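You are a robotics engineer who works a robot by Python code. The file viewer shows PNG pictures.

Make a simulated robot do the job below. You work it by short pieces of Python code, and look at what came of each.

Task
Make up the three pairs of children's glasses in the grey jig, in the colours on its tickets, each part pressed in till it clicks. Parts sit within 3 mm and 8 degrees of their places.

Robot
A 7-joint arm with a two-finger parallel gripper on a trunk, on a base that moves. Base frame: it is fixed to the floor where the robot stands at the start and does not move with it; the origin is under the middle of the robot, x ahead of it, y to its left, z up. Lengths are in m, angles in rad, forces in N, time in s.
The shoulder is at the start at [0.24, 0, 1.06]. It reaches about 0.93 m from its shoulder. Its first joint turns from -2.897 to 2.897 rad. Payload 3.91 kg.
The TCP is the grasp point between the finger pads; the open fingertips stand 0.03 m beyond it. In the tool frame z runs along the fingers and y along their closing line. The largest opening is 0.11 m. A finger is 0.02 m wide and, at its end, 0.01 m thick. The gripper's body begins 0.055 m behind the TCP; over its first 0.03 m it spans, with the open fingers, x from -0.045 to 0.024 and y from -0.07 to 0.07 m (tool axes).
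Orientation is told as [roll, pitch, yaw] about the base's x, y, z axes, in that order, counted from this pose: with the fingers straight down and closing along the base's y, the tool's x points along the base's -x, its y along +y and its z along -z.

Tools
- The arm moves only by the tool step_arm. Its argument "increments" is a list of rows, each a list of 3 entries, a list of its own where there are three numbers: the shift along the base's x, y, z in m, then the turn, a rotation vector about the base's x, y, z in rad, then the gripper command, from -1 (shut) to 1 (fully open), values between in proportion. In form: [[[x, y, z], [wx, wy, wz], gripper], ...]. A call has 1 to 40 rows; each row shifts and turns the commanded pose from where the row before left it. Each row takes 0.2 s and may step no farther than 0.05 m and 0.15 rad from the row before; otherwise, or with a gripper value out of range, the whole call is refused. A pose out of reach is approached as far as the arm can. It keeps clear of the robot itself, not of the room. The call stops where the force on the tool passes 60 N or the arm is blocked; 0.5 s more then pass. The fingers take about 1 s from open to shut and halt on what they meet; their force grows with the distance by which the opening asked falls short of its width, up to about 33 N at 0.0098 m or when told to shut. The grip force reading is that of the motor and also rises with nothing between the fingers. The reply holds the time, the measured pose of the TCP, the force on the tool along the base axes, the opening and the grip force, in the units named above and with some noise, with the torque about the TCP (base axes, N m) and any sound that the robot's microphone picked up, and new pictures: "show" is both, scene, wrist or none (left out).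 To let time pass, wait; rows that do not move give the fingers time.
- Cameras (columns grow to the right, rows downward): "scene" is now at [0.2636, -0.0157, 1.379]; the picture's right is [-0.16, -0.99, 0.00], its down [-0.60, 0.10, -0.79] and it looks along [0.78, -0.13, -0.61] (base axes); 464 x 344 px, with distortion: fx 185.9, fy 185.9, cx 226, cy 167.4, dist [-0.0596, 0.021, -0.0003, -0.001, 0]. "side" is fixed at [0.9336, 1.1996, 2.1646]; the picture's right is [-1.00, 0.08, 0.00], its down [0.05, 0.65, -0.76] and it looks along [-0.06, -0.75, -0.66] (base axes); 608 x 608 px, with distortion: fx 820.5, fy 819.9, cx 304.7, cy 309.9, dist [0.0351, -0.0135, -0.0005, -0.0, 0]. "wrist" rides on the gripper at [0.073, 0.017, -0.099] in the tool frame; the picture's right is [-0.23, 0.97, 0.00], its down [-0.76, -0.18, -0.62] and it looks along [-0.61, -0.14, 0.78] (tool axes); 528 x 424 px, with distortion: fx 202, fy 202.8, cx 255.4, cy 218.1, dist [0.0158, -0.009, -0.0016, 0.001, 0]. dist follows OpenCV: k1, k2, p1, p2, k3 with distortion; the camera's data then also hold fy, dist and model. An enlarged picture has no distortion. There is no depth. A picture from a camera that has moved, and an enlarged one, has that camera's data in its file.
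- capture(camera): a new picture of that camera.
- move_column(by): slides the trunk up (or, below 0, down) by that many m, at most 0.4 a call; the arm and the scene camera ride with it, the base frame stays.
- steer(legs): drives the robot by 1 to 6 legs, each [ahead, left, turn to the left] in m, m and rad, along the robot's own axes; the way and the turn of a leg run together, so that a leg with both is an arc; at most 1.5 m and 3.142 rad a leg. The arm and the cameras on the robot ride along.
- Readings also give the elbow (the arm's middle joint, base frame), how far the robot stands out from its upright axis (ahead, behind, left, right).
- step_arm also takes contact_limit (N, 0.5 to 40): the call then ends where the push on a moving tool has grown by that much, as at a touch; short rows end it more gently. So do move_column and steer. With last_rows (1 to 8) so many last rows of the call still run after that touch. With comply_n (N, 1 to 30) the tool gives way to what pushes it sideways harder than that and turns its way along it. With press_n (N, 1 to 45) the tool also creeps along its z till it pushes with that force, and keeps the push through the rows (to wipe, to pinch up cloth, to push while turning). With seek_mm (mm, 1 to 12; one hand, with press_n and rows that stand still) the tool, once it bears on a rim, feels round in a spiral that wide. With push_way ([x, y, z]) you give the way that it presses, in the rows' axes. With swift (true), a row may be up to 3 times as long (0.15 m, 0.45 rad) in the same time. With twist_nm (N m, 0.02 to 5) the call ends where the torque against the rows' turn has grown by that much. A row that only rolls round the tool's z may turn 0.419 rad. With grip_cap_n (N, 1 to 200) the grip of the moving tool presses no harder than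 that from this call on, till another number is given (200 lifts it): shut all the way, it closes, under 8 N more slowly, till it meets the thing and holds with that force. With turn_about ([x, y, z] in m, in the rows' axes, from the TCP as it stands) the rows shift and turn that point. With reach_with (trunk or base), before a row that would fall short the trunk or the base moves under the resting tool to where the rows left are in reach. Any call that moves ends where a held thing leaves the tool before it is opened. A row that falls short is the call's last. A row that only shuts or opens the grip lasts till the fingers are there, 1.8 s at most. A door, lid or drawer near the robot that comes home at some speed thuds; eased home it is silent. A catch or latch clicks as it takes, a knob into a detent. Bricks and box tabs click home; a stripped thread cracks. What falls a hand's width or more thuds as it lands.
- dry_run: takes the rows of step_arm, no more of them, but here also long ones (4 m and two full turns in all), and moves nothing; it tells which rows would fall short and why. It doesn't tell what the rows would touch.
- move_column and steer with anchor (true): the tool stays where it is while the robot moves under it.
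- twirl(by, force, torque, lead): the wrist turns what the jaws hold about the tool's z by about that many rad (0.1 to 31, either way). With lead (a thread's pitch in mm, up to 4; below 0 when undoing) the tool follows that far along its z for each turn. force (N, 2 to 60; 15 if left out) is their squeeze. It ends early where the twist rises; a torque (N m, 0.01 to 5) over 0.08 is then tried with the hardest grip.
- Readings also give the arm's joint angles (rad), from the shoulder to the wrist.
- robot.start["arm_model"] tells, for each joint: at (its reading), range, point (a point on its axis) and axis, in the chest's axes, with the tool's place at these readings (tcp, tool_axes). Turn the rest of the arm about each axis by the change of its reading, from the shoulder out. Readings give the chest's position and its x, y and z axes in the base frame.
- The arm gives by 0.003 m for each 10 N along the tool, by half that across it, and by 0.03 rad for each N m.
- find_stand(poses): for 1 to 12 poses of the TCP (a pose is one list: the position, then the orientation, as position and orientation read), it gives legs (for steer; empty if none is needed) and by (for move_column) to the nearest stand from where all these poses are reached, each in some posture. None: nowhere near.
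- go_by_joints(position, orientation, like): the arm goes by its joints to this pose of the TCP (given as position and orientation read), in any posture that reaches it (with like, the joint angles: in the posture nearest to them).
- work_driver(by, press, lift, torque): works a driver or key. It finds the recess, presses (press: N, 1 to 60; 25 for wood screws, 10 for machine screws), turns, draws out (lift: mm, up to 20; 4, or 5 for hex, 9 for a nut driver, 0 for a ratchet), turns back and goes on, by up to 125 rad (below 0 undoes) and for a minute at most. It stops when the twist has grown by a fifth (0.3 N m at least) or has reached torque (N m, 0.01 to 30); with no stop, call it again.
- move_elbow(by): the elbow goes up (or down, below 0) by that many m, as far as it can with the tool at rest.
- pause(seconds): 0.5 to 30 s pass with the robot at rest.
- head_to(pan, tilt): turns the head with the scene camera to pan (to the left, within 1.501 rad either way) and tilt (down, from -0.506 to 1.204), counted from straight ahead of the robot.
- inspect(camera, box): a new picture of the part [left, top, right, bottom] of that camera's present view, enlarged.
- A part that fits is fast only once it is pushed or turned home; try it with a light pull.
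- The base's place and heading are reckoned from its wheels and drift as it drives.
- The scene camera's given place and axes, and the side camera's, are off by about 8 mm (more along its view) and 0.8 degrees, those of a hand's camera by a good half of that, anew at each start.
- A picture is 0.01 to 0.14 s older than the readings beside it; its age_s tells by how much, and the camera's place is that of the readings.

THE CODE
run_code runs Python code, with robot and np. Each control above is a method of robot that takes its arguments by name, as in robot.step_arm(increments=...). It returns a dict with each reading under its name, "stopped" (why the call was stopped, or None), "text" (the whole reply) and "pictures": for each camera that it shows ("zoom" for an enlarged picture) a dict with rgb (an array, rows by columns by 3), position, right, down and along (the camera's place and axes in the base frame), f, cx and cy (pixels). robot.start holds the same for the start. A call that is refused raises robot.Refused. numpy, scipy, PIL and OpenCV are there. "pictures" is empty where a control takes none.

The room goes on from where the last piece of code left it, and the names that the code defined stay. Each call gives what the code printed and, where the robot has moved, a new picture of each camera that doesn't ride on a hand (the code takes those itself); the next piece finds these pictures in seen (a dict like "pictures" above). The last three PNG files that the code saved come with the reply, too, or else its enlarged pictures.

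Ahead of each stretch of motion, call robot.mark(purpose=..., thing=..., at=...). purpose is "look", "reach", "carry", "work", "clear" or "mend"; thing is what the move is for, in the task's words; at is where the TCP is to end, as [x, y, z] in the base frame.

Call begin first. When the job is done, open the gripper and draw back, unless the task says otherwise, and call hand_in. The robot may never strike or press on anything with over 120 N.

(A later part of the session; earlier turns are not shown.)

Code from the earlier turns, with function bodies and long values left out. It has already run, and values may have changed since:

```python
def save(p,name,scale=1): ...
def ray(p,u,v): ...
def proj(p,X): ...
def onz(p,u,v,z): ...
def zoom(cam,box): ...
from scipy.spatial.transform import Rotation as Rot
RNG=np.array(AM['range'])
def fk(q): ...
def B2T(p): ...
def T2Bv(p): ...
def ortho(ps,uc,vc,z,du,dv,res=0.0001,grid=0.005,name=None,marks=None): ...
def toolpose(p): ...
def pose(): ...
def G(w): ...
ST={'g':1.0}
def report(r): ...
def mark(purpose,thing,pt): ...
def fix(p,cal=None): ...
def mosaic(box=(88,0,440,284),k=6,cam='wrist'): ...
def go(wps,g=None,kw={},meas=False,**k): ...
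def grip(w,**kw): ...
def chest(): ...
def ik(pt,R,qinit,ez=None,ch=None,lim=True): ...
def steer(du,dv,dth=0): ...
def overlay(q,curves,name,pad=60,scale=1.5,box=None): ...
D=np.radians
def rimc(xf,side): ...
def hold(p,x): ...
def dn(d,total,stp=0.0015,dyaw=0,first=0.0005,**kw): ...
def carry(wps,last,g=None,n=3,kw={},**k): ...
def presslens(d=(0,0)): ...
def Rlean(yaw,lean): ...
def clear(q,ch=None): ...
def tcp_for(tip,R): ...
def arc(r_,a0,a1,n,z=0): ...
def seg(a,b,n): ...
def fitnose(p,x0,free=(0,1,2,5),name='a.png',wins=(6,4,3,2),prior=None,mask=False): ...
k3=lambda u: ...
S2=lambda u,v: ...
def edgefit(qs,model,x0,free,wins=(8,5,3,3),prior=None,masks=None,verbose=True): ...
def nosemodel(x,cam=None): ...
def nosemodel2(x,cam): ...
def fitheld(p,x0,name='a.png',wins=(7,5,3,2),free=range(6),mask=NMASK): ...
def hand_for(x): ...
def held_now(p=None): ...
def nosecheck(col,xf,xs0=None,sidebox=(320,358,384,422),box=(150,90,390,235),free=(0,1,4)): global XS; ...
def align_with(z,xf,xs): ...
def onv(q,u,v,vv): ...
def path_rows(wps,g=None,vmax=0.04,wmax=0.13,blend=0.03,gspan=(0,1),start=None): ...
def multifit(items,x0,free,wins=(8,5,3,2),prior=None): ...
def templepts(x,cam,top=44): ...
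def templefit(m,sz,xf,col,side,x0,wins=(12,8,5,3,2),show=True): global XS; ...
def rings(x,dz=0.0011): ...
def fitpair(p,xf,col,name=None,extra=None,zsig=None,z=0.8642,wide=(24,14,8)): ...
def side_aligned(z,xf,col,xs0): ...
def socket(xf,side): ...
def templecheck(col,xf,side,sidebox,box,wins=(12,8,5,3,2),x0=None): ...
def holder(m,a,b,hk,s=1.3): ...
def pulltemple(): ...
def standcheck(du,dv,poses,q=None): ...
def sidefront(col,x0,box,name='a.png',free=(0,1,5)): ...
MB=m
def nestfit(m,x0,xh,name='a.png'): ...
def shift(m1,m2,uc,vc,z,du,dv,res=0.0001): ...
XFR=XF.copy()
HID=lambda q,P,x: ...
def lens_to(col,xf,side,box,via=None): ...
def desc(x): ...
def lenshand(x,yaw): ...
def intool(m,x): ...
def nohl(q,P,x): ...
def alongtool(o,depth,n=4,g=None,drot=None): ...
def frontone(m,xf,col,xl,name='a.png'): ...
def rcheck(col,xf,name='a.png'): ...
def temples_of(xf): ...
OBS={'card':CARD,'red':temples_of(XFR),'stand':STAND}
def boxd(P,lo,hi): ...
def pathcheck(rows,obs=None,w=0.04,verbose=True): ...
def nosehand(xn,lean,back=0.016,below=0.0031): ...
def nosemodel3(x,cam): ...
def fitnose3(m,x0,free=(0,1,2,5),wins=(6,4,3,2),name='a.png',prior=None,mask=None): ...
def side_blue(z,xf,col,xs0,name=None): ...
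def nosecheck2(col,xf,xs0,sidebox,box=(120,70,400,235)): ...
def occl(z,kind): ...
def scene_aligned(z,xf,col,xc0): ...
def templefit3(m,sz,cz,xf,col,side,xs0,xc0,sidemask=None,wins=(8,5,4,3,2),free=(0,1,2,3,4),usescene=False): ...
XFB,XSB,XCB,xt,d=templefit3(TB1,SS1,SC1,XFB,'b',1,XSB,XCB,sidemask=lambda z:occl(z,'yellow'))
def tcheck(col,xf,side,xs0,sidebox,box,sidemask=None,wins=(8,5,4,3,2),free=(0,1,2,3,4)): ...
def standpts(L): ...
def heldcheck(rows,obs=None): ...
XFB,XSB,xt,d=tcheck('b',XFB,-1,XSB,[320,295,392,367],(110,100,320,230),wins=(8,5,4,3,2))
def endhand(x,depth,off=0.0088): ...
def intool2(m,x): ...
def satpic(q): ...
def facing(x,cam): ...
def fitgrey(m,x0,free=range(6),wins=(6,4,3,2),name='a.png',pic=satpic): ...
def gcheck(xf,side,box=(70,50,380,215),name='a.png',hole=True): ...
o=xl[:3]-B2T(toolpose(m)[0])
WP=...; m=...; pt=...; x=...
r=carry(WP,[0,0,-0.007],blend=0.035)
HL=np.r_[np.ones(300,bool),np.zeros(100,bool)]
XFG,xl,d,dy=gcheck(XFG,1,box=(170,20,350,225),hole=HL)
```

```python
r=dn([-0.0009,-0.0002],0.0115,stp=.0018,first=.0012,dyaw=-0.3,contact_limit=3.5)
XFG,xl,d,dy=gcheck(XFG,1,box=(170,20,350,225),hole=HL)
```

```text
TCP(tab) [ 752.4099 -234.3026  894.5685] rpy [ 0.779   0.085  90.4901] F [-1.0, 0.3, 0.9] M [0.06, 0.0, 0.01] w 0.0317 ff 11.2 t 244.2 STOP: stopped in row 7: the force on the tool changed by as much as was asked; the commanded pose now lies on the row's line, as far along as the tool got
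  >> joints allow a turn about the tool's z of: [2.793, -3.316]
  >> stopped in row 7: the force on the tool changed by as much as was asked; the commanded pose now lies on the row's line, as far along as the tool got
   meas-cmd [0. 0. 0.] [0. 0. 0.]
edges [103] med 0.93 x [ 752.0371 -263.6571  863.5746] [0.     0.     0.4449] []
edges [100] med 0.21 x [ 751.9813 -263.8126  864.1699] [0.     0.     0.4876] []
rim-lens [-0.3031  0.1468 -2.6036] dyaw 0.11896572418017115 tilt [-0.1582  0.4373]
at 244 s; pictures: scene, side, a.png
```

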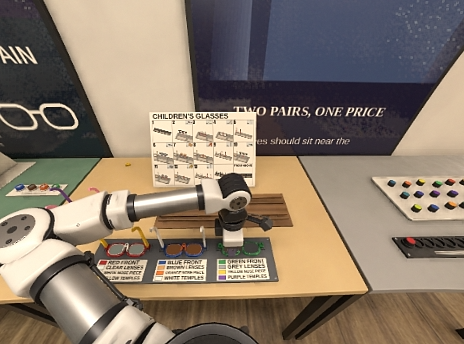

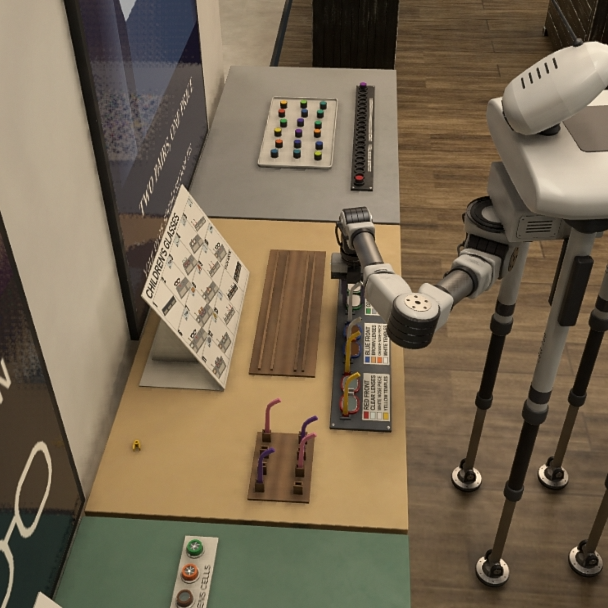

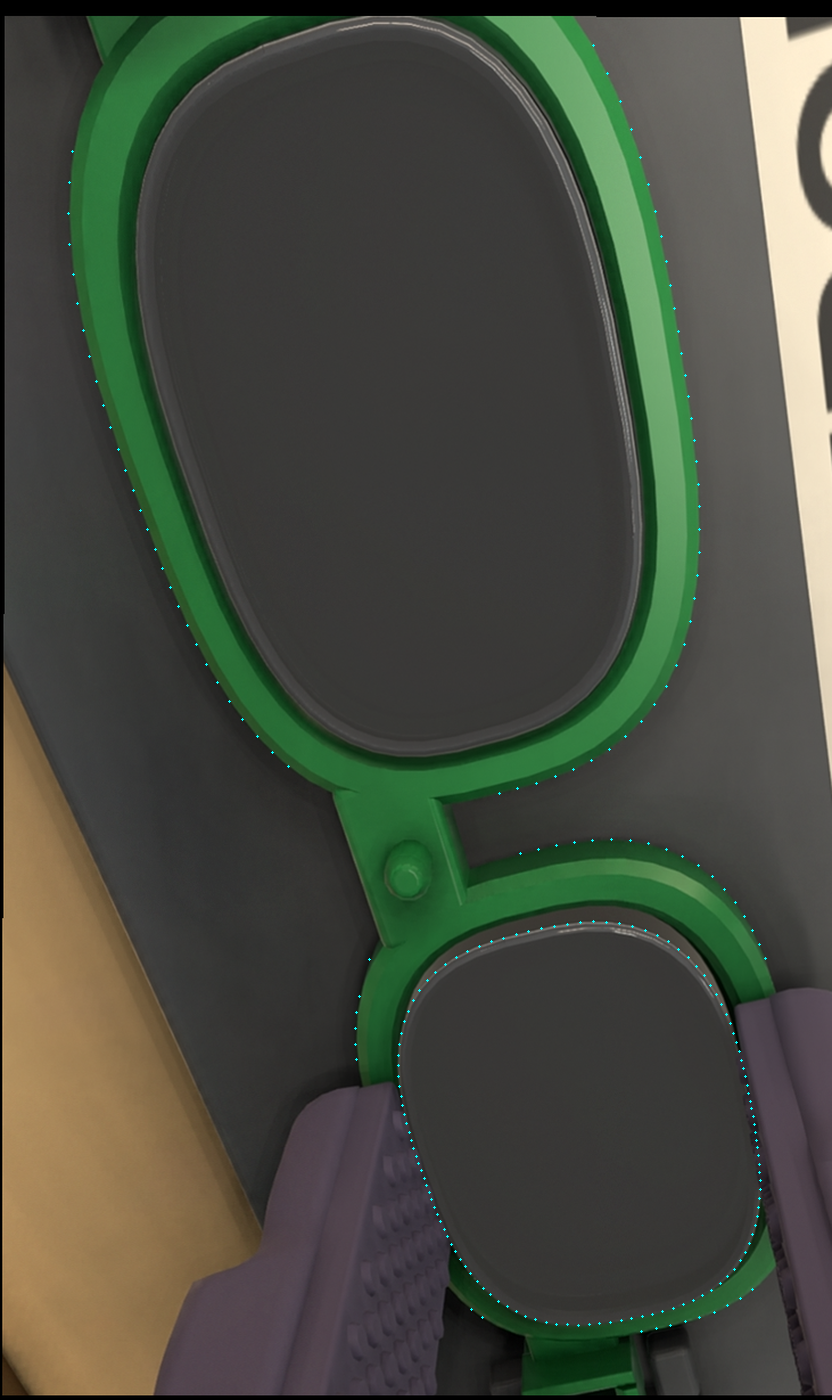

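```python
mark('work','grey lens',np.r_[rimc(XFG,1)[:2],0.895])
r=presslens()
m=mosaic((170,20,350,225));m['w']=r['grip_width'];XFG=fitpair(m,XFG,'g',name='a.png')
YS=zoom('side',[105,415,169,479]);save(YS,'b.png',1.5)
```

```text
TCP(tab) [ 753.0384 -234.533   900.8335] rpy [ 0.7883  0.1105 90.3178] F [0.3, 0.6, -0.3] M [-0.03, 0.02, -0.01] w 0.0036 ff 0.0 t 246.4 STOP: None
  >> joints allow a turn about the tool's z of: [2.793, -3.316]
   meas-cmd [ 0.6285 -0.2304 -0.735 ] [-0.0256  0.009  -0.1724]
TCP(tab) [ 753.5796 -235.0465  896.5757] rpy [ 0.4323 -0.0799 90.4765] F [0.9, 1.2, 4.6] M [0.04, -0.04, -0.01] w 0.0037 ff 0.0 t 248.5 STOP: stopped in row 8: the force on the tool changed by as much as was asked; the commanded pose now lies on the row's line, as far along as the tool got
  >> joints allow a turn about the tool's z of: [2.793, -3.316]
  >> heard: snap
  >> stopped in row 8: the force on the tool changed by as much as was asked; the commanded pose now lies on the row's line, as far along as the tool got
   meas-cmd [0. 0. 0.] [0. 0. 0.]
edges [105] med 1.34 x [ 752.3842 -264.1701  864.2   ] [0.     0.     0.4876] []
edges [103] med 0.69 x [ 752.3533 -264.1746  864.2   ] [0.     0.     0.3903] []
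edges [105, 77] med 0.39 x [ 752.2845 -264.4076  865.0833] [0.     0.     0.5749] []
at 249 s; pictures: scene, side, a.png, b.png
```

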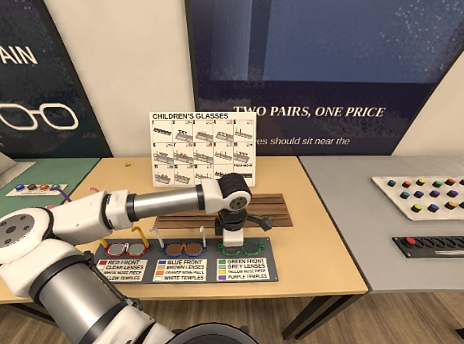

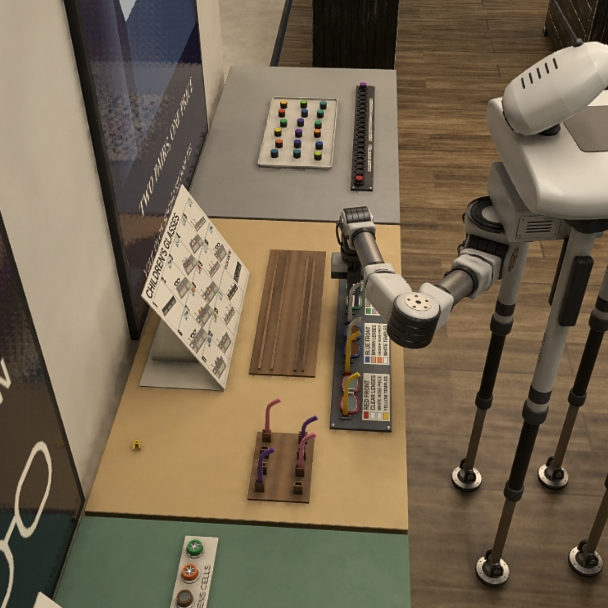

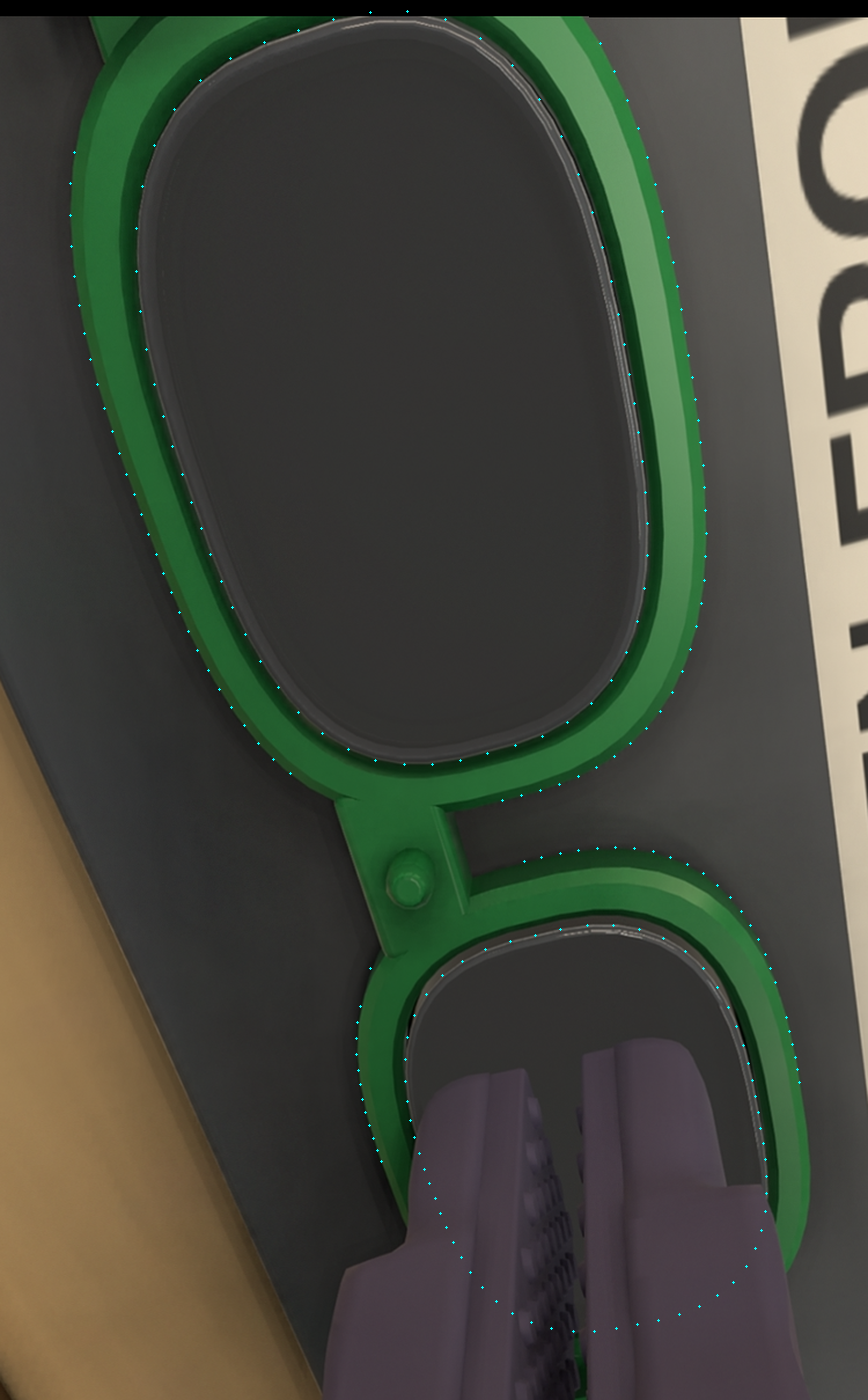

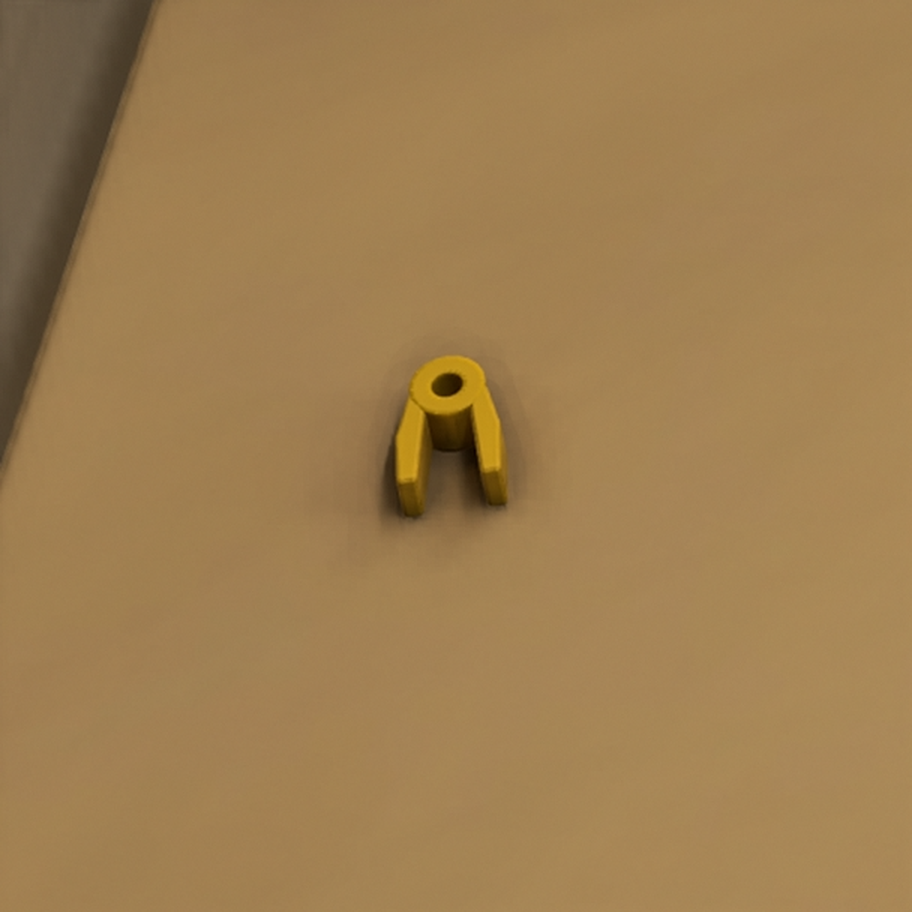

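```python
ZA=zoom('side',[0,380,200,580]);save(ZA,'a.png',1.7)
ZB=zoom('scene',[70,105,190,195]);save(ZB,'b.png',2.4)
```

```text
at 249 s; pictures: a.png, b.png
```

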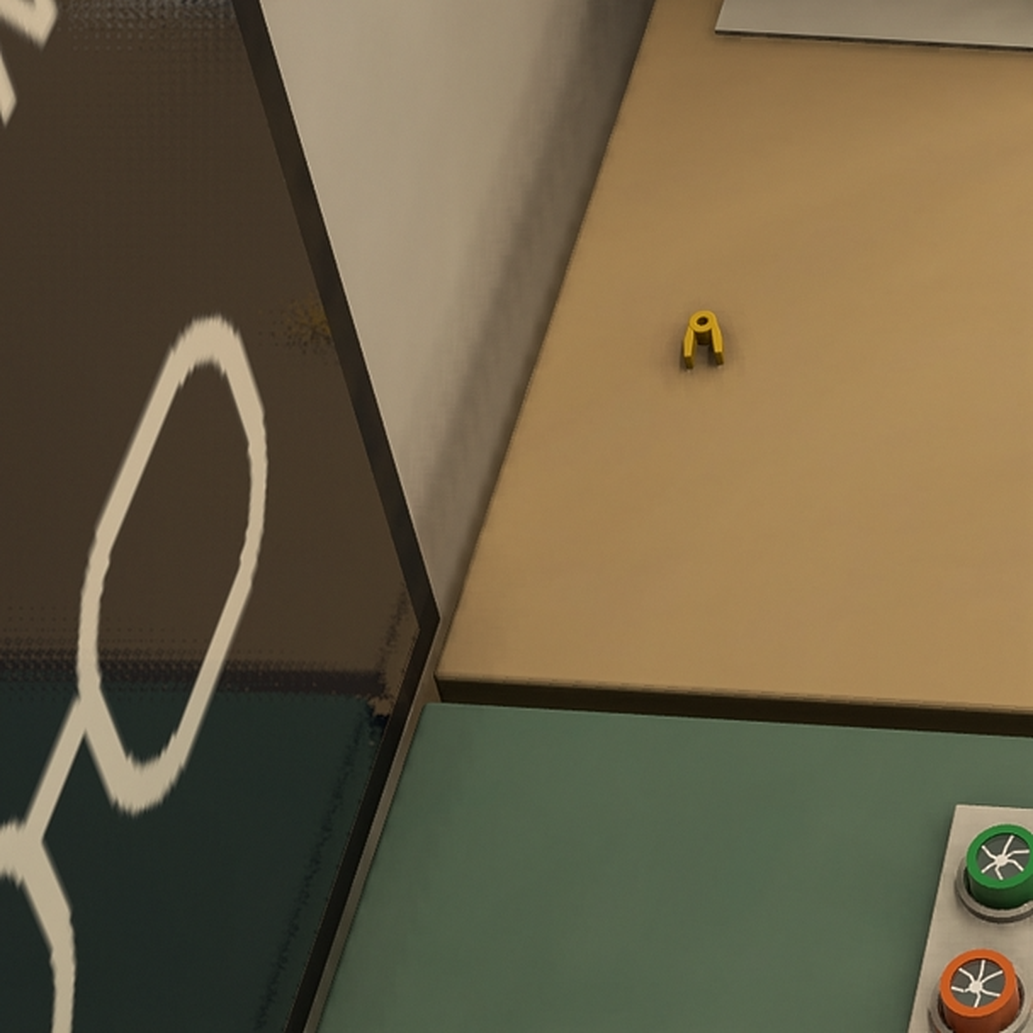

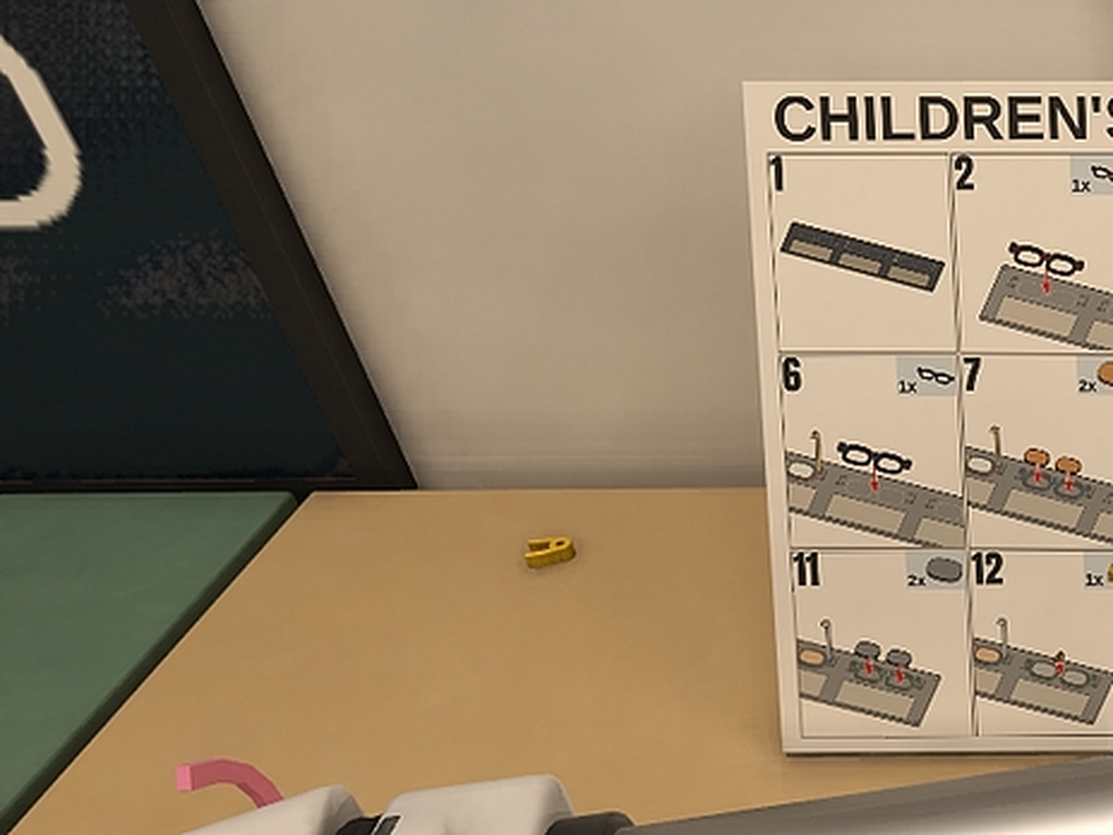

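```python
sa=align_with(ZA,XFB*[1,1,0,1,1,1]+[0,0,0.8642,0,0,0],XSB);sc=align_with(ZB,XFB*[1,1,0,1,1,1]+[0,0,0.8642,0,0,0],XCB)
print('nose side',B2T(onz(sa,702/1.7,320/1.7,0.860)),'scene',B2T(onz(sc,560/2.4,543/2.4,0.860)))
print('table edge side',B2T(onz(sa,560/1.7,300/1.7,0.852)),'corner',B2T(onz(sa,438/1.7,678/1.7,0.852)),'scene',B2T(onz(sc,520/2.4,489/2.4,0.852)),B2T(onz(sc,314/2.4,491/2.4,0.852)))
def plane(p,a,b,s):
    n=np.cross(B2T(ray(p,a[0]/s,a[1]/s)),B2T(ray(p,b[0]/s,b[1]/s)));return n/np.linalg.norm(n),B2T(p['position'])
n1,o1=plane(sa,(262,0),(439,618),1.7);n2,o2=plane(sc,(196,0),(416,487),2.4)
for z in(0.87,1.1):print('wall edge at z',z,np.linalg.solve(np.array([n1[:2],n2[:2]]),[n1@o1-n1[2]*z,n2@o2-n2[2]*z]))
ya=align_with(YS,XFB*[1,1,0,1,1,1]+[0,0,0.8642,0,0,0],XSB);h=B2T(onz(ya,447/1.5,384/1.5,0.860));e=(B2T(onz(ya,407/1.5,481/1.5,0.860))+B2T(onz(ya,492/1.5,470/1.5,0.860)))/2
print(h,e,np.linalg.norm(e-h),np.degrees(np.arctan2(*(e-h)[1::-1])))
print('card left edge',B2T(onz(sa,716/1.7,32/1.7,0.856)))
```

```text
nose side [1.1822 0.2443 0.86  ] scene [1.1776 0.2406 0.86  ]
table edge side [1.2442 0.2322 0.852 ] corner [1.2422 0.4134 0.852 ] scene [1.2399 0.2909 0.852 ] [1.2389 0.4052 0.852 ]
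wall edge at z 0.87 [1.2617 0.3641]
wall edge at z 1.1 [1.2616 0.3636]
[1.1818 0.2449 0.86  ] [1.1775 0.2614 0.86  ] 0.017138501456023296 104.58082800416642
card left edge [1.2147 0.0847 0.856 ]
at 249 s; pictures: none, as the robot has not moved
```

```python
OBS['wall']=np.array([[1.258 if v<0.36 else 1.246,v,z] for v in np.arange(0.05,0.55,0.01) for z in np.arange(0.86,1.3,0.01)])
XY=np.array([1.181,0.2445,0.860,0,0,D(104.5-180)])
ptY,RY=nosehand(XY,-20,back=0.0088,below=0.0033);ztY=B2T(RY[:,2]);print(ptY,ztY)
def simulate(du,dv,dz,startpose,wps,w=0.03,q=None,blend=0.04):
    global chest
    old=chest;c_,CA_=old();cm,rr=ST['cmd'],ST['r']
    try:
        q=np.array(rr['joint angles']) if q is None else q
        chest=lambda:(c_+T2Bv([du,dv,dz]),CA_);ST['cmd']=(T2Bv(startpose[0]),startpose[1]);q=ik(*startpose,q)[0];ST['r']=dict(rr,**{'joint angles':q})
        rows=path_rows([(T2Bv(a),b) for a,b in wps],None,start=ST['cmd'],blend=blend);pathcheck(rows,w=w)
        p,R=ST['cmd']
        for d_,w_,_ in rows: p=p+np.array(d_);R=Rot.from_rotvec(w_).as_matrix()@R;q,e,el=ik(B2T(p),R,q)
        print('   elbow',np.round(el,3));return q
    finally: chest=old;ST['cmd']=cm;ST['r']=rr
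p0=B2T(ST['cmd'][0]);A1=np.array([0.86,-0.238,0.955]);RA=Rlean(104.5,0)
qA=simulate(0,0,0,(p0,ST['cmd'][1]),[(p0+[0.004,-0.002,0.028],ST['cmd'][1]),(A1,RA)],blend=0.02)
for dz in(0,0.09):
    print('dz',dz);S=np.array([0.075,0.272,dz])
    qB=simulate(*S,(A1+S,RA),[([1.0,0.245,1.045],Rlean(104.5,-10)),(ptY-ztY*0.06,RY),(ptY,RY)],q=qA)
    Rn=Rlean(180.5,-20);pn=tcp_for([0.752,-0.264,0.870],Rn)
    qC=simulate(*S,(ptY,RY),[(ptY-ztY*0.05,RY),([1.0,0.25,1.045],Rlean(110,-12)),([0.89,0.05,1.045],Rlean(145,-12)),([0.85,-0.25,0.97],Rn),(pn+[0,0,0.025],Rn),(pn,Rn)],q=qB,w=0.015)
```

```text
[1.1762 0.263  0.8849] [ 0.0856 -0.3311 -0.9397]
card {}
red {}
stand {}
blue {'body': (0.034, 0), 'wrist': (0.033, 0)}
wall {}
rows 6 ik err 0.0 q end [-47. 102.  81. 119.  75.  92.  11.]
   elbow [0.674 0.071 1.14 ]
dz 0
card {}
red {'upper': (0.027, 14)}
stand {'fing': (0.056, 5), 'fore': (0.014, 14), 'elb': (-0.014, 14), 'upper': (-0.014, 14)}
blue {}
wall {'fing': (0.045, 14), 'body': (0.011, 14), 'cam': (0.056, 14), 'wrist': (0.032, 13), 'fore': (0.037, 13)}
rows 15 ik err 0.0 q end [-37.  87.  80.  49.  79.  90.  73.]
   elbow [0.799 0.307 1.048]
card {}
red {'upper': (0.03, 0)}
stand {'fore': (0.023, 0), 'elb': (-0.006, 0), 'upper': (-0.006, 0)}
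blue {'body': (0.032, 21), 'wrist': (0.053, 24)}
wall {'fing': (0.054, 0), 'body': (0.012, 0), 'cam': (0.057, 0), 'wrist': (0.032, 0), 'fore': (0.037, 0)}
rows 25 ik err 0.0 q end [  12.  122.  100.  130.   86.   76. -131.]
   elbow [0.832 0.022 1.242]
dz 0.09
card {}
red {}
stand {'fore': (0.043, 13), 'elb': (0.026, 13), 'upper': (0.033, 13)}
blue {}
wall {'fing': (0.045, 13), 'body': (0.011, 13), 'cam': (0.056, 13), 'wrist': (0.032, 12), 'fore': (0.037, 12)}
rows 14 ik err 0.0 q end [-37.  81.  84.  47.  81.  83.  76.]
   elbow [0.799 0.302 1.096]
card {}
red {}
stand {'fore': (0.052, 0), 'elb': (0.035, 0), 'upper': (0.041, 0)}
blue {'body': (0.032, 21), 'wrist': (0.053, 24)}
wall {'fing': (0.054, 0), 'body': (0.012, 0), 'cam': (0.057, 0), 'wrist': (0.032, 0), 'fore': (0.037, 0)}
rows 25 ik err 0.0 q end [  13.  101.  105.  129.  106.   86. -136.]
   elbow [0.877 0.011 1.205]
at 249 s; pictures: none, as the robot has not moved
```

```python
S=np.array([0.075,0.272,0.095])
for de in(0.05,0.09):
    qE,e,el=ik(A1,RA,qA,ez=1.14+de);print('elbow up',de,np.round(np.degrees(qE)),el,e)
    qB=simulate(*S,(A1+S,RA),[([1.0,0.245,1.045],Rlean(104.5,-10)),(ptY-ztY*0.06,RY),(ptY,RY)],q=qE)
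    qC=simulate(*S,(ptY,RY),[(ptY-ztY*0.05,RY),([1.0,0.25,1.045],Rlean(110,-12)),([0.89,0.05,1.045],Rlean(145,-12)),([0.85,-0.25,0.97],Rn),(pn+[0,0,0.025],Rn),(pn,Rn)],q=qB,w=0.015)
print(np.degrees(RNG).round(), ST['r']['trunk travel left (down, up)'],ST['r']['stands out'],B2T(np.r_[ST['r']['robot x, y, heading'][:2],0]))
```

```text
elbow up 0.05 [-48. 111.  86. 119.  69.  83.  14.] [0.6601 0.062  1.1901] 3.806118037038229e-07
card {}
red {}
stand {'fore': (0.057, 13), 'elb': (0.041, 13), 'upper': (0.05, 13)}
blue {}
wall {'fing': (0.045, 13), 'body': (0.011, 13), 'cam': (0.056, 13), 'wrist': (0.032, 12), 'fore': (0.037, 12)}
rows 14 ik err 0.0 q end [-37.  84.  92.  47.  74.  80.  77.]
   elbow [0.8   0.303 1.113]
card {}
red {}
stand {'elb': (0.05, 0), 'upper': (0.058, 0)}
blue {'body': (0.032, 21), 'wrist': (0.053, 24)}
wall {'fing': (0.054, 0), 'body': (0.012, 0), 'cam': (0.057, 0), 'wrist': (0.032, 0), 'fore': (0.037, 0)}
rows 25 ik err 0.0 q end [  17.  110.  112.  129.  102.   75. -139.]
   elbow [ 0.859 -0.009  1.266]
elbow up 0.09 [-49. 119.  90. 119.  65.  76.  17.] [0.6488 0.0471 1.2301] 7.388382753487804e-07
card {}
red {}
stand {'elb': (0.052, 13)}
blue {}
wall {'fing': (0.045, 13), 'body': (0.011, 13), 'cam': (0.056, 13), 'wrist': (0.032, 12), 'fore': (0.037, 12)}
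rows 14 ik err 0.0 q end [-37.  86.  97.  47.  68.  77.  78.]
   elbow [0.801 0.303 1.125]
card {}
red {}
stand {}
blue {'body': (0.032, 21), 'wrist': (0.053, 24)}
wall {'fing': (0.054, 0), 'body': (0.012, 0), 'cam': (0.057, 0), 'wrist': (0.032, 0), 'fore': (0.037, 0)}
rows 25 ik err 0.0 q end [  18.  113.  114.  129.  100.   72. -139.]
   elbow [ 0.851 -0.016  1.282]
[[-164.  164.]
 [ -66.  124.]
 [-147.  147.]
 [   2.  147.]
 [-164.  164.]
 [-115.  115.]
 [-172.  172.]] [-0.573, 0.109] [0.594, 0.34, 0.34, 0.34] [ 0.2126 -0.236   0.    ]
at 249 s; pictures: none, as the robot has not moved
```

```python
mark('reach','yellow nose piece',ptY)
r=go([(p0+[0.004,-0.002,0.028],ST['cmd'][1]),(A1,RA)],G(0.03),blend=0.02,gspan=(0.3,1))
pa,Ra=pose();r=robot.move_column(by=0.095);ST['r']=r;pb,Rb=pose();ST['cmd']=(ST['cmd'][0]+pb-pa,ST['cmd'][1]);report(r)
r=steer(0.075,0.272)
c0,CA0=chest();print('shoulder',B2T(c0+CA0@fk(np.array(r['joint angles']))[2][1]),'elbow',B2T(np.array(r['elbow'])))
```

```text
TCP(tab) [ 857.8456 -235.2959  953.8216] rpy [  0.5062   0.1031 104.4004] F [0.2, -0.2, -0.4] M [0.03, -0.02, 0.03] w 0.0297 ff 0.0 t 250.1 STOP: None
  >> joints allow a turn about the tool's z of: [2.793, -3.316]
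   meas-cmd [-2.1544  2.7041 -1.1784] [-0.2262  0.4645 -0.1   ]
TCP(tab) [ 859.0775 -236.0071 1046.7714] rpy [  0.3092   0.1083 104.3413] F [-0.4, 0.3, -0.3] M [0.01, 0.03, 0.01] w 0.0297 ff 0.0 t 251.8 STOP: None
TCP(tab) [ 935.6289   39.5837 1048.0968] rpy [  0.3739   0.0736 104.3796] F [-0.1, -0.3, 0.4] M [0.01, -0.02, -0.04] w 0.0297 ff 0.0 t 254.5 STOP: None
[0.2902, -0.0055, 0.012]
shoulder [0.5263 0.0746 1.1537] elbow [0.7483 0.3499 1.2342]
at 254 s; pictures: scene, side
```

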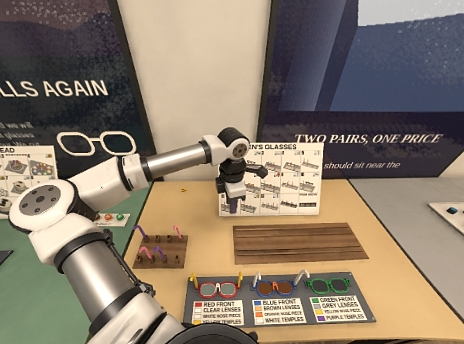

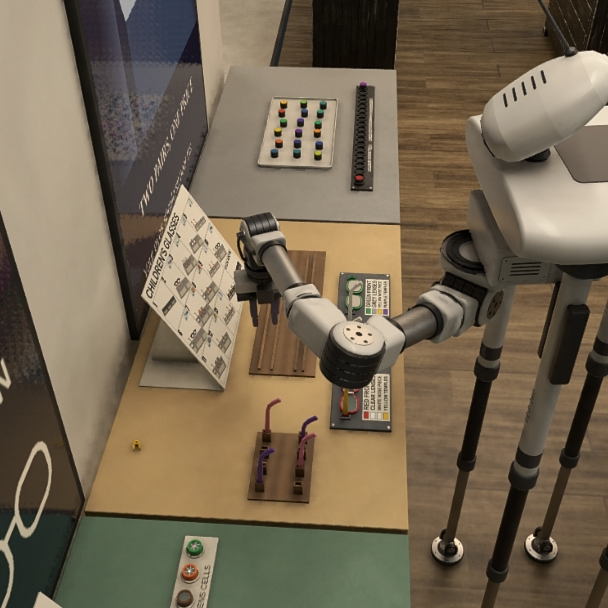

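```python
ZC=zoom('scene',[145,160,222,217]);save(ZC,'b.png',2)
w=mosaic((100,0,440,200));q=fix(w);w['w']=0.03
ortho(q,0.93,0.0,0.8633,0.22,0.12,0.0002,name='a.png')
ortho(fix(MB),0.93,0.0,0.8633,0.22,0.12,0.0002,name='c.png')
```

```text
at 254 s; pictures: b.png, a.png, c.png
```

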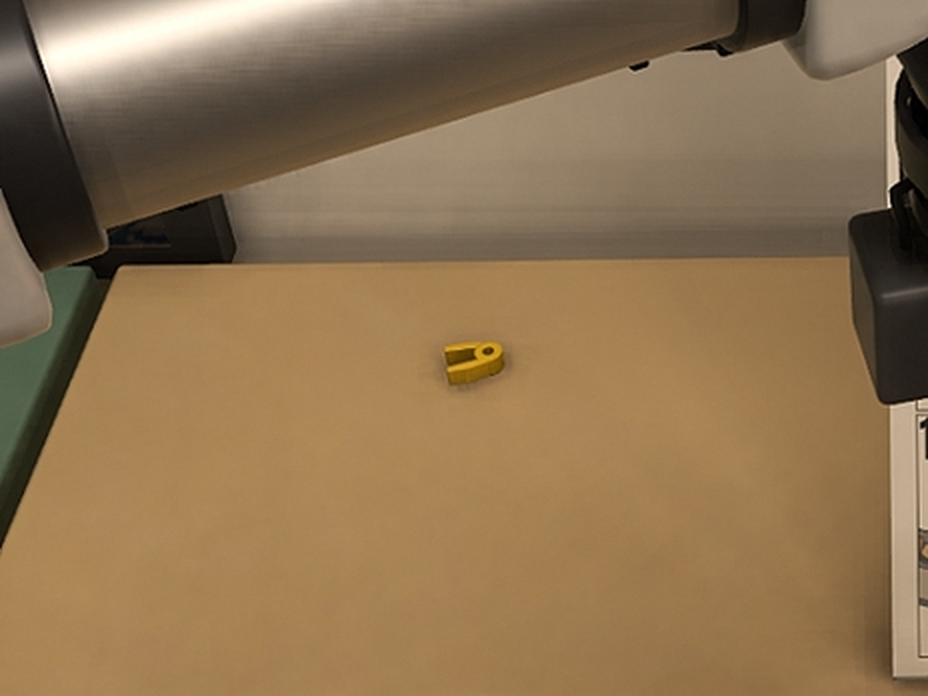

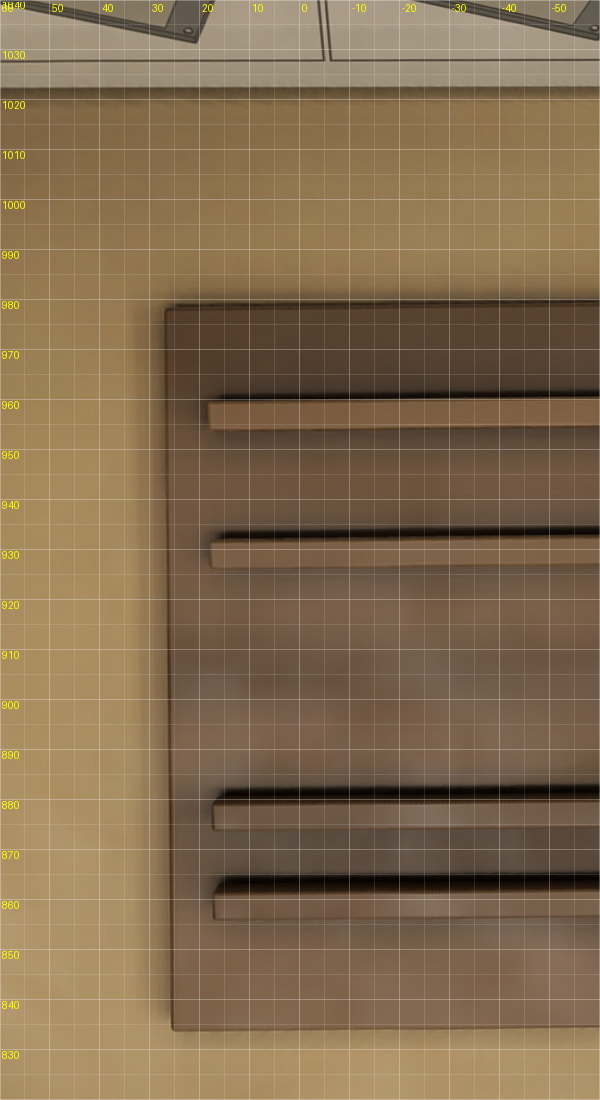

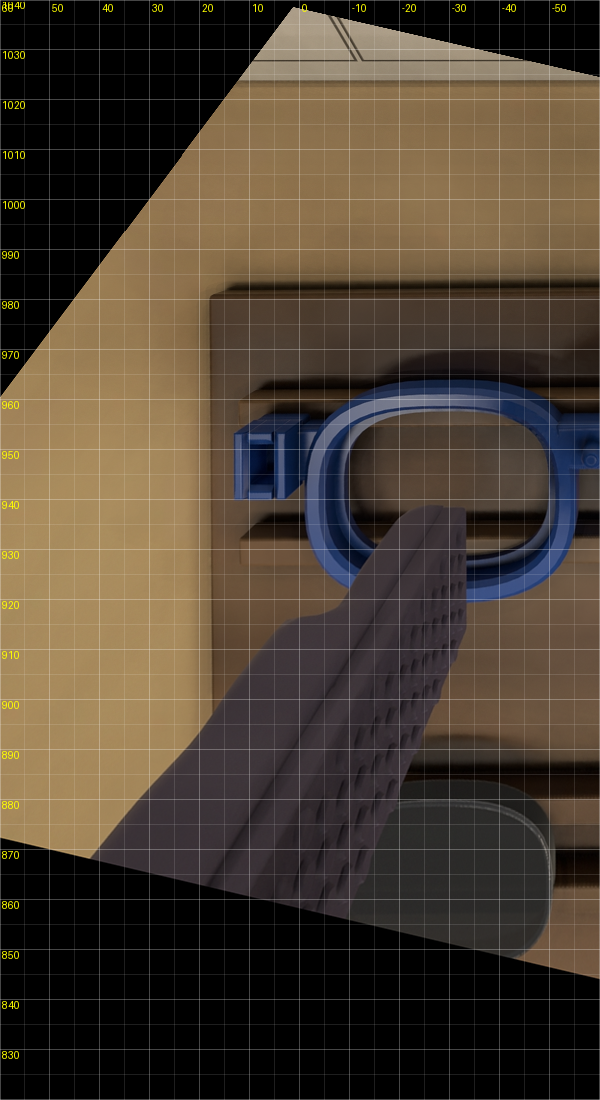

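```python
SH=np.array([-0.0005,0.006,0])
for k in OBS: OBS[k]=OBS[k]+SH
for X_ in(XFR,XFB,XFG,XY): X_[:3]+=SH
XFG[2]=XFB[2]=0.8642
ptY,RY=nosehand(XY,-20,back=0.0088,below=0.0033);ztY=B2T(RY[:,2])
WP=[([1.0,0.25,1.048],Rlean(104.5,-10)),(ptY-ztY*0.048,RY)]
rows=path_rows([(T2Bv(a),b) for a,b in WP+[(ptY-ztY*0.03,RY)]],None,start=ST['cmd'],blend=0.05);pathcheck(rows,w=0.03);print(robot.dry_run(increments=rows)['text'])
```

```text
card {}
red {}
stand {'elb': (0.045, 12), 'upper': (0.051, 12)}
blue {}
wall {'fing': (0.047, 12), 'body': (0.014, 12), 'cam': (0.059, 12), 'wrist': (0.032, 12), 'fore': (0.037, 12)}
rows 13 ik err 0.0 q end [-38.  83.  84.  48.  80.  85.  76.]
every row is in reach
at 254 s; pictures: scene, side
```

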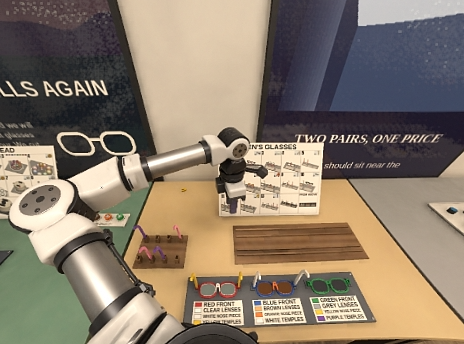

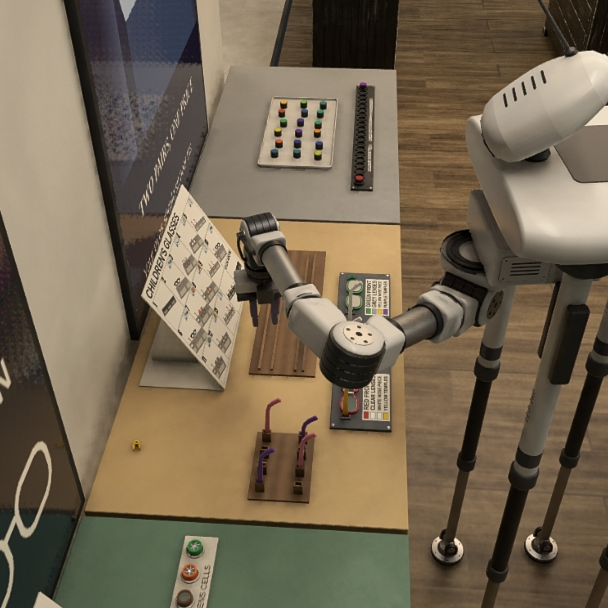

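```python
last=ztY*0.020+np.array([0.014,0,0]);WP[1]=(ptY-ztY*0.028-last,RY)
r=carry(WP,last,n=4,blend=0.05);print('elbow',B2T(np.array(r['elbow'])))
m=mosaic((170,60,350,230));m['w']=r['grip_width'];MY=m
q=fix(m);overlay(q,[nosemodel(XY,B2T(q['position']))[0]],'a.png',scale=2,pad=200)
w=robot.capture(camera='wrist')['pictures']['wrist'];save(w,'b.png',2);save(zoom('side',[40,330,220,510]),'c.png',1.5)
```

```text
TCP(tab) [1171.0276  280.5199  910.0807] rpy [  0.4684  20.156  104.5418] F [-0.2, 0.2, -0.5] M [0.0, 0.0, 0.0] w 0.0297 ff 0.1 t 258.3 STOP: None
  >> joints allow a turn about the tool's z of: [1.571, -4.363]
   meas-cmd [-2.3022  2.2949 -1.1215] [-0.2613  0.3868 -0.119 ]
elbow [0.7973 0.3155 1.1107]
at 258 s; pictures: scene, side, a.png, b.png, c.png
```

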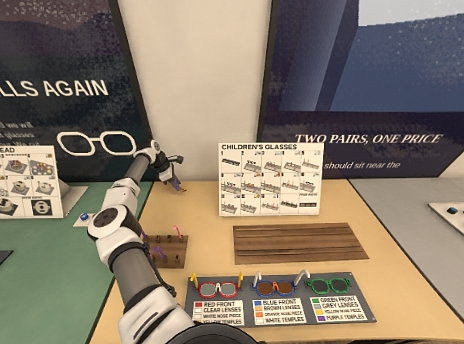

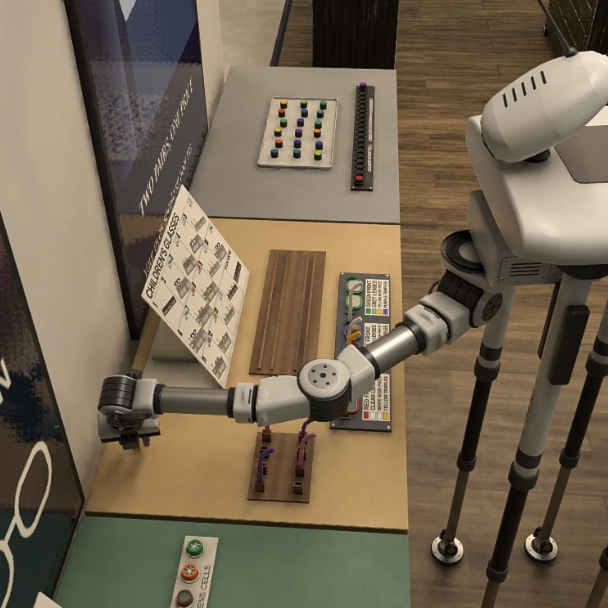

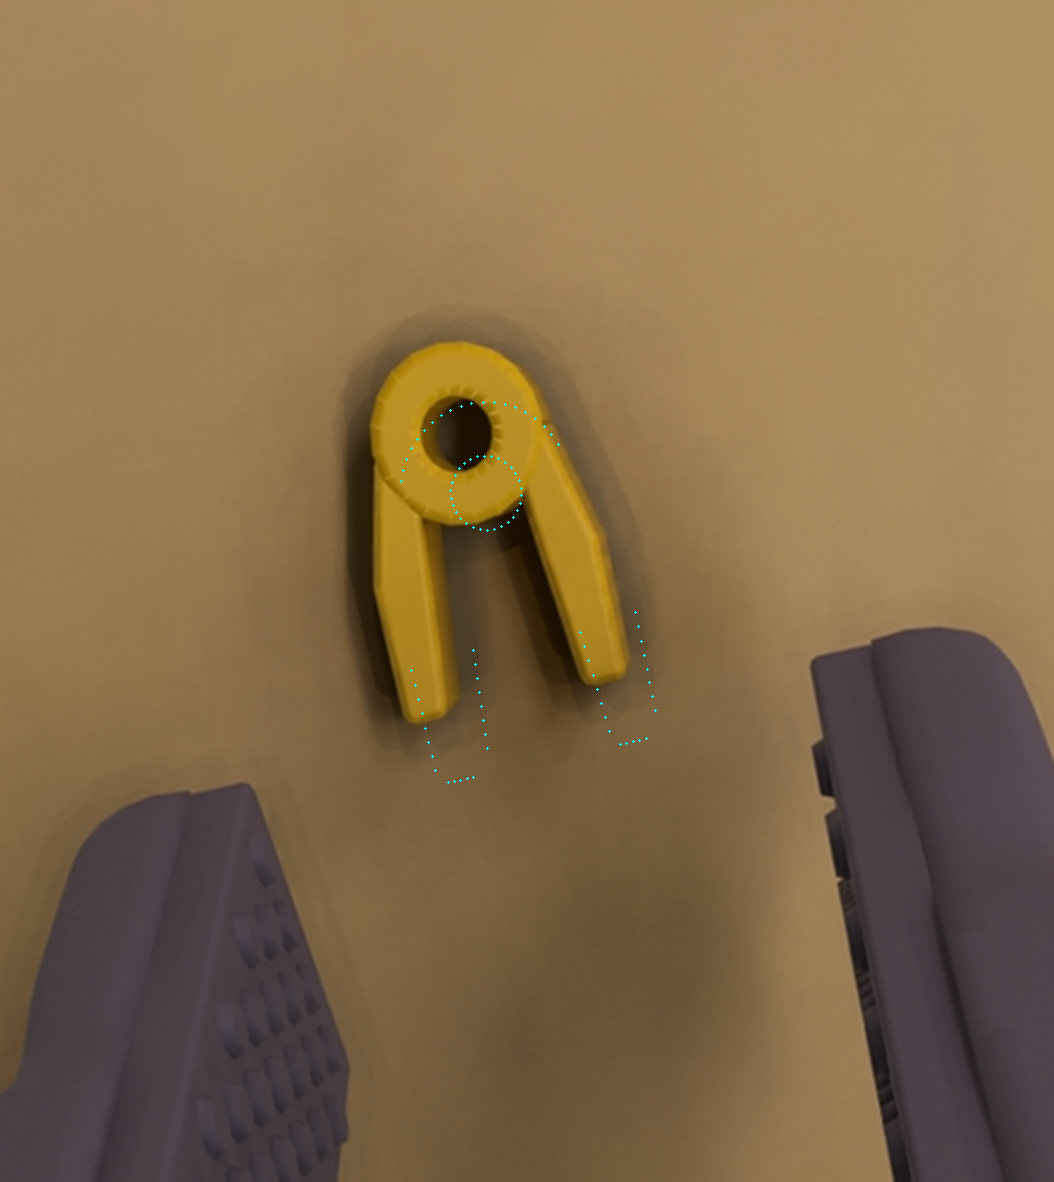

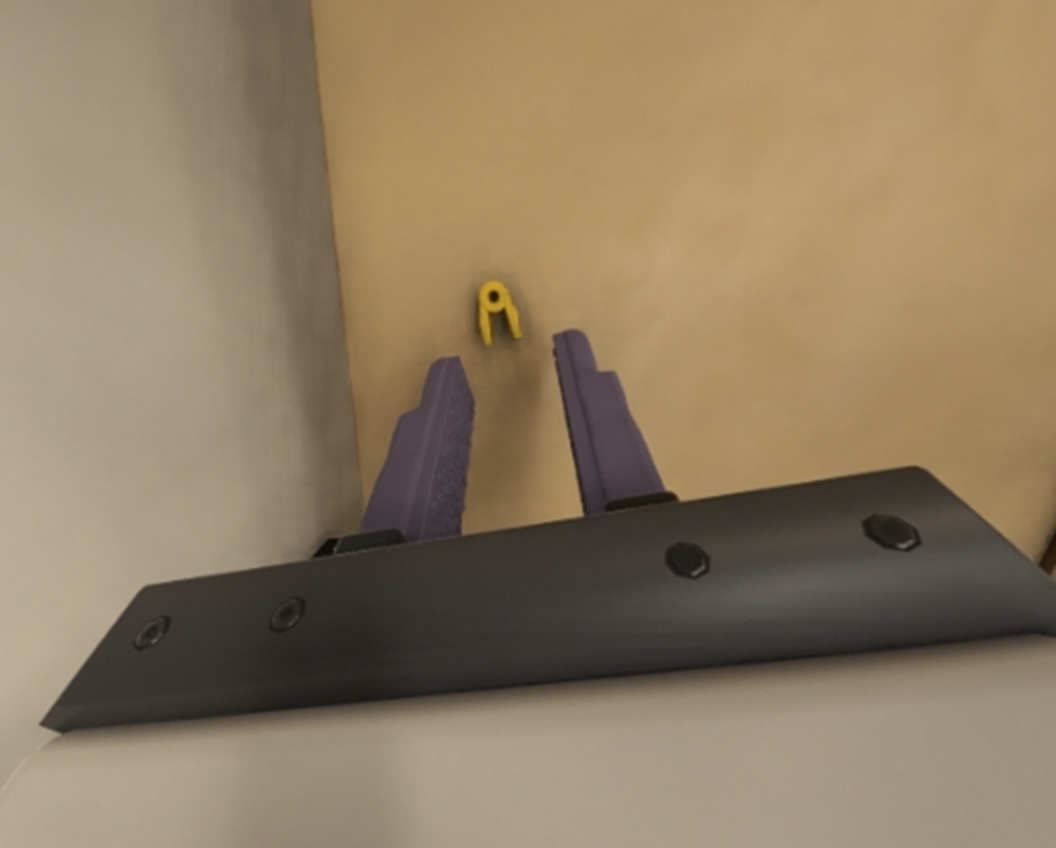

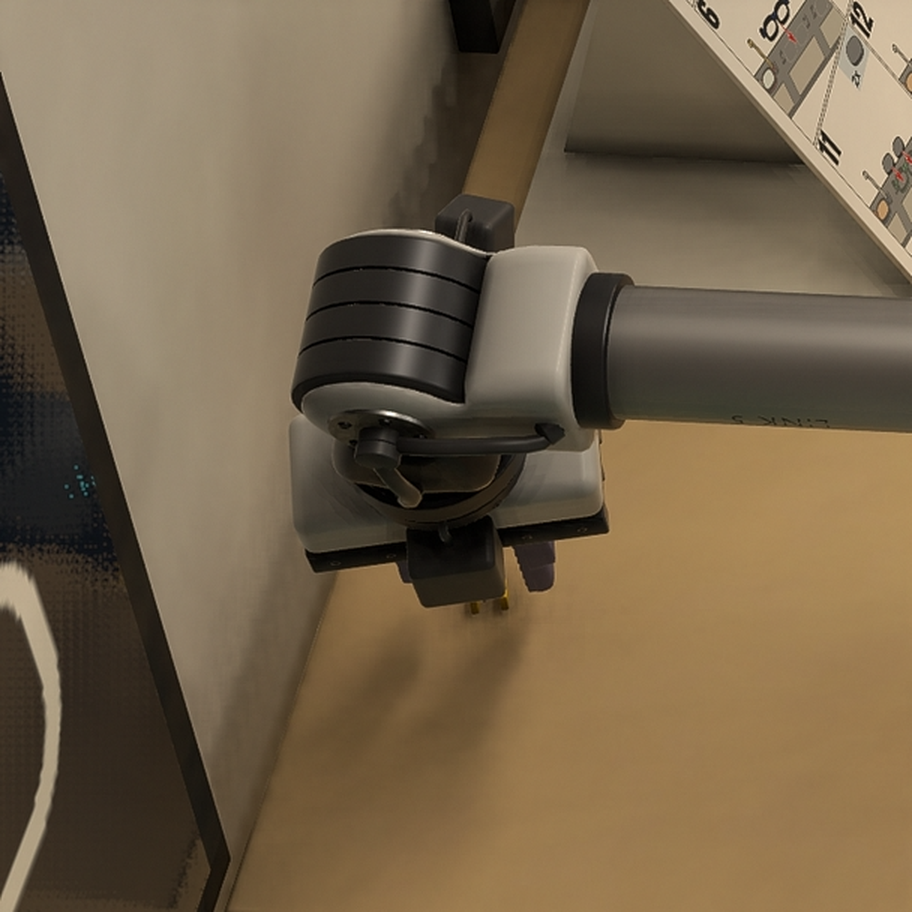

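```python
def yel(q):
    a=q['rgb'].astype(np.float32);c=(a[...,1]-a[...,2])/(a.max(-1)+8);o=dict(q);o['rgb']=np.repeat((np.clip(c,0.25,0.6)*400)[...,None],3,-1);return o
q=fix(MY);h0=proj(q,T2Bv(XY[:3]))[0];x0=XY.copy();x0[:3]=B2T(onz(q,h0[0]-15,h0[1]-30,0.860))
x=fitnose(MY,x0,free=(0,1,5),name=None);x2=fitnose(MY,x,free=(0,1,2,5),wins=(3,2,2),name='b.png')
XY=x2.copy() if abs(x2[2]-0.86)<0.002 else x
pt,R=nosehand(XY,-20,back=0.0088,below=0.0033);zt=B2T(R[:,2]);print('to go',(pt-B2T(toolpose(MY)[0]))*1000)
```

```text
edges [83] med 0.13 x [1182.4539  247.0261  860.    ] [  0.       0.     -76.3533] []
hole in tool [15.8719 -3.134  59.1501] tip z 881.9189056556553
edges [98] med 0.5 x [1182.7588  246.9768  857.5319] [  0.       0.     -76.1511] []
hole in tool [15.1382 -3.4361 61.5075] tip z 881.9189056556553
to go [  6.9292 -14.9713 -25.1899]
at 258 s; pictures: b.png
```

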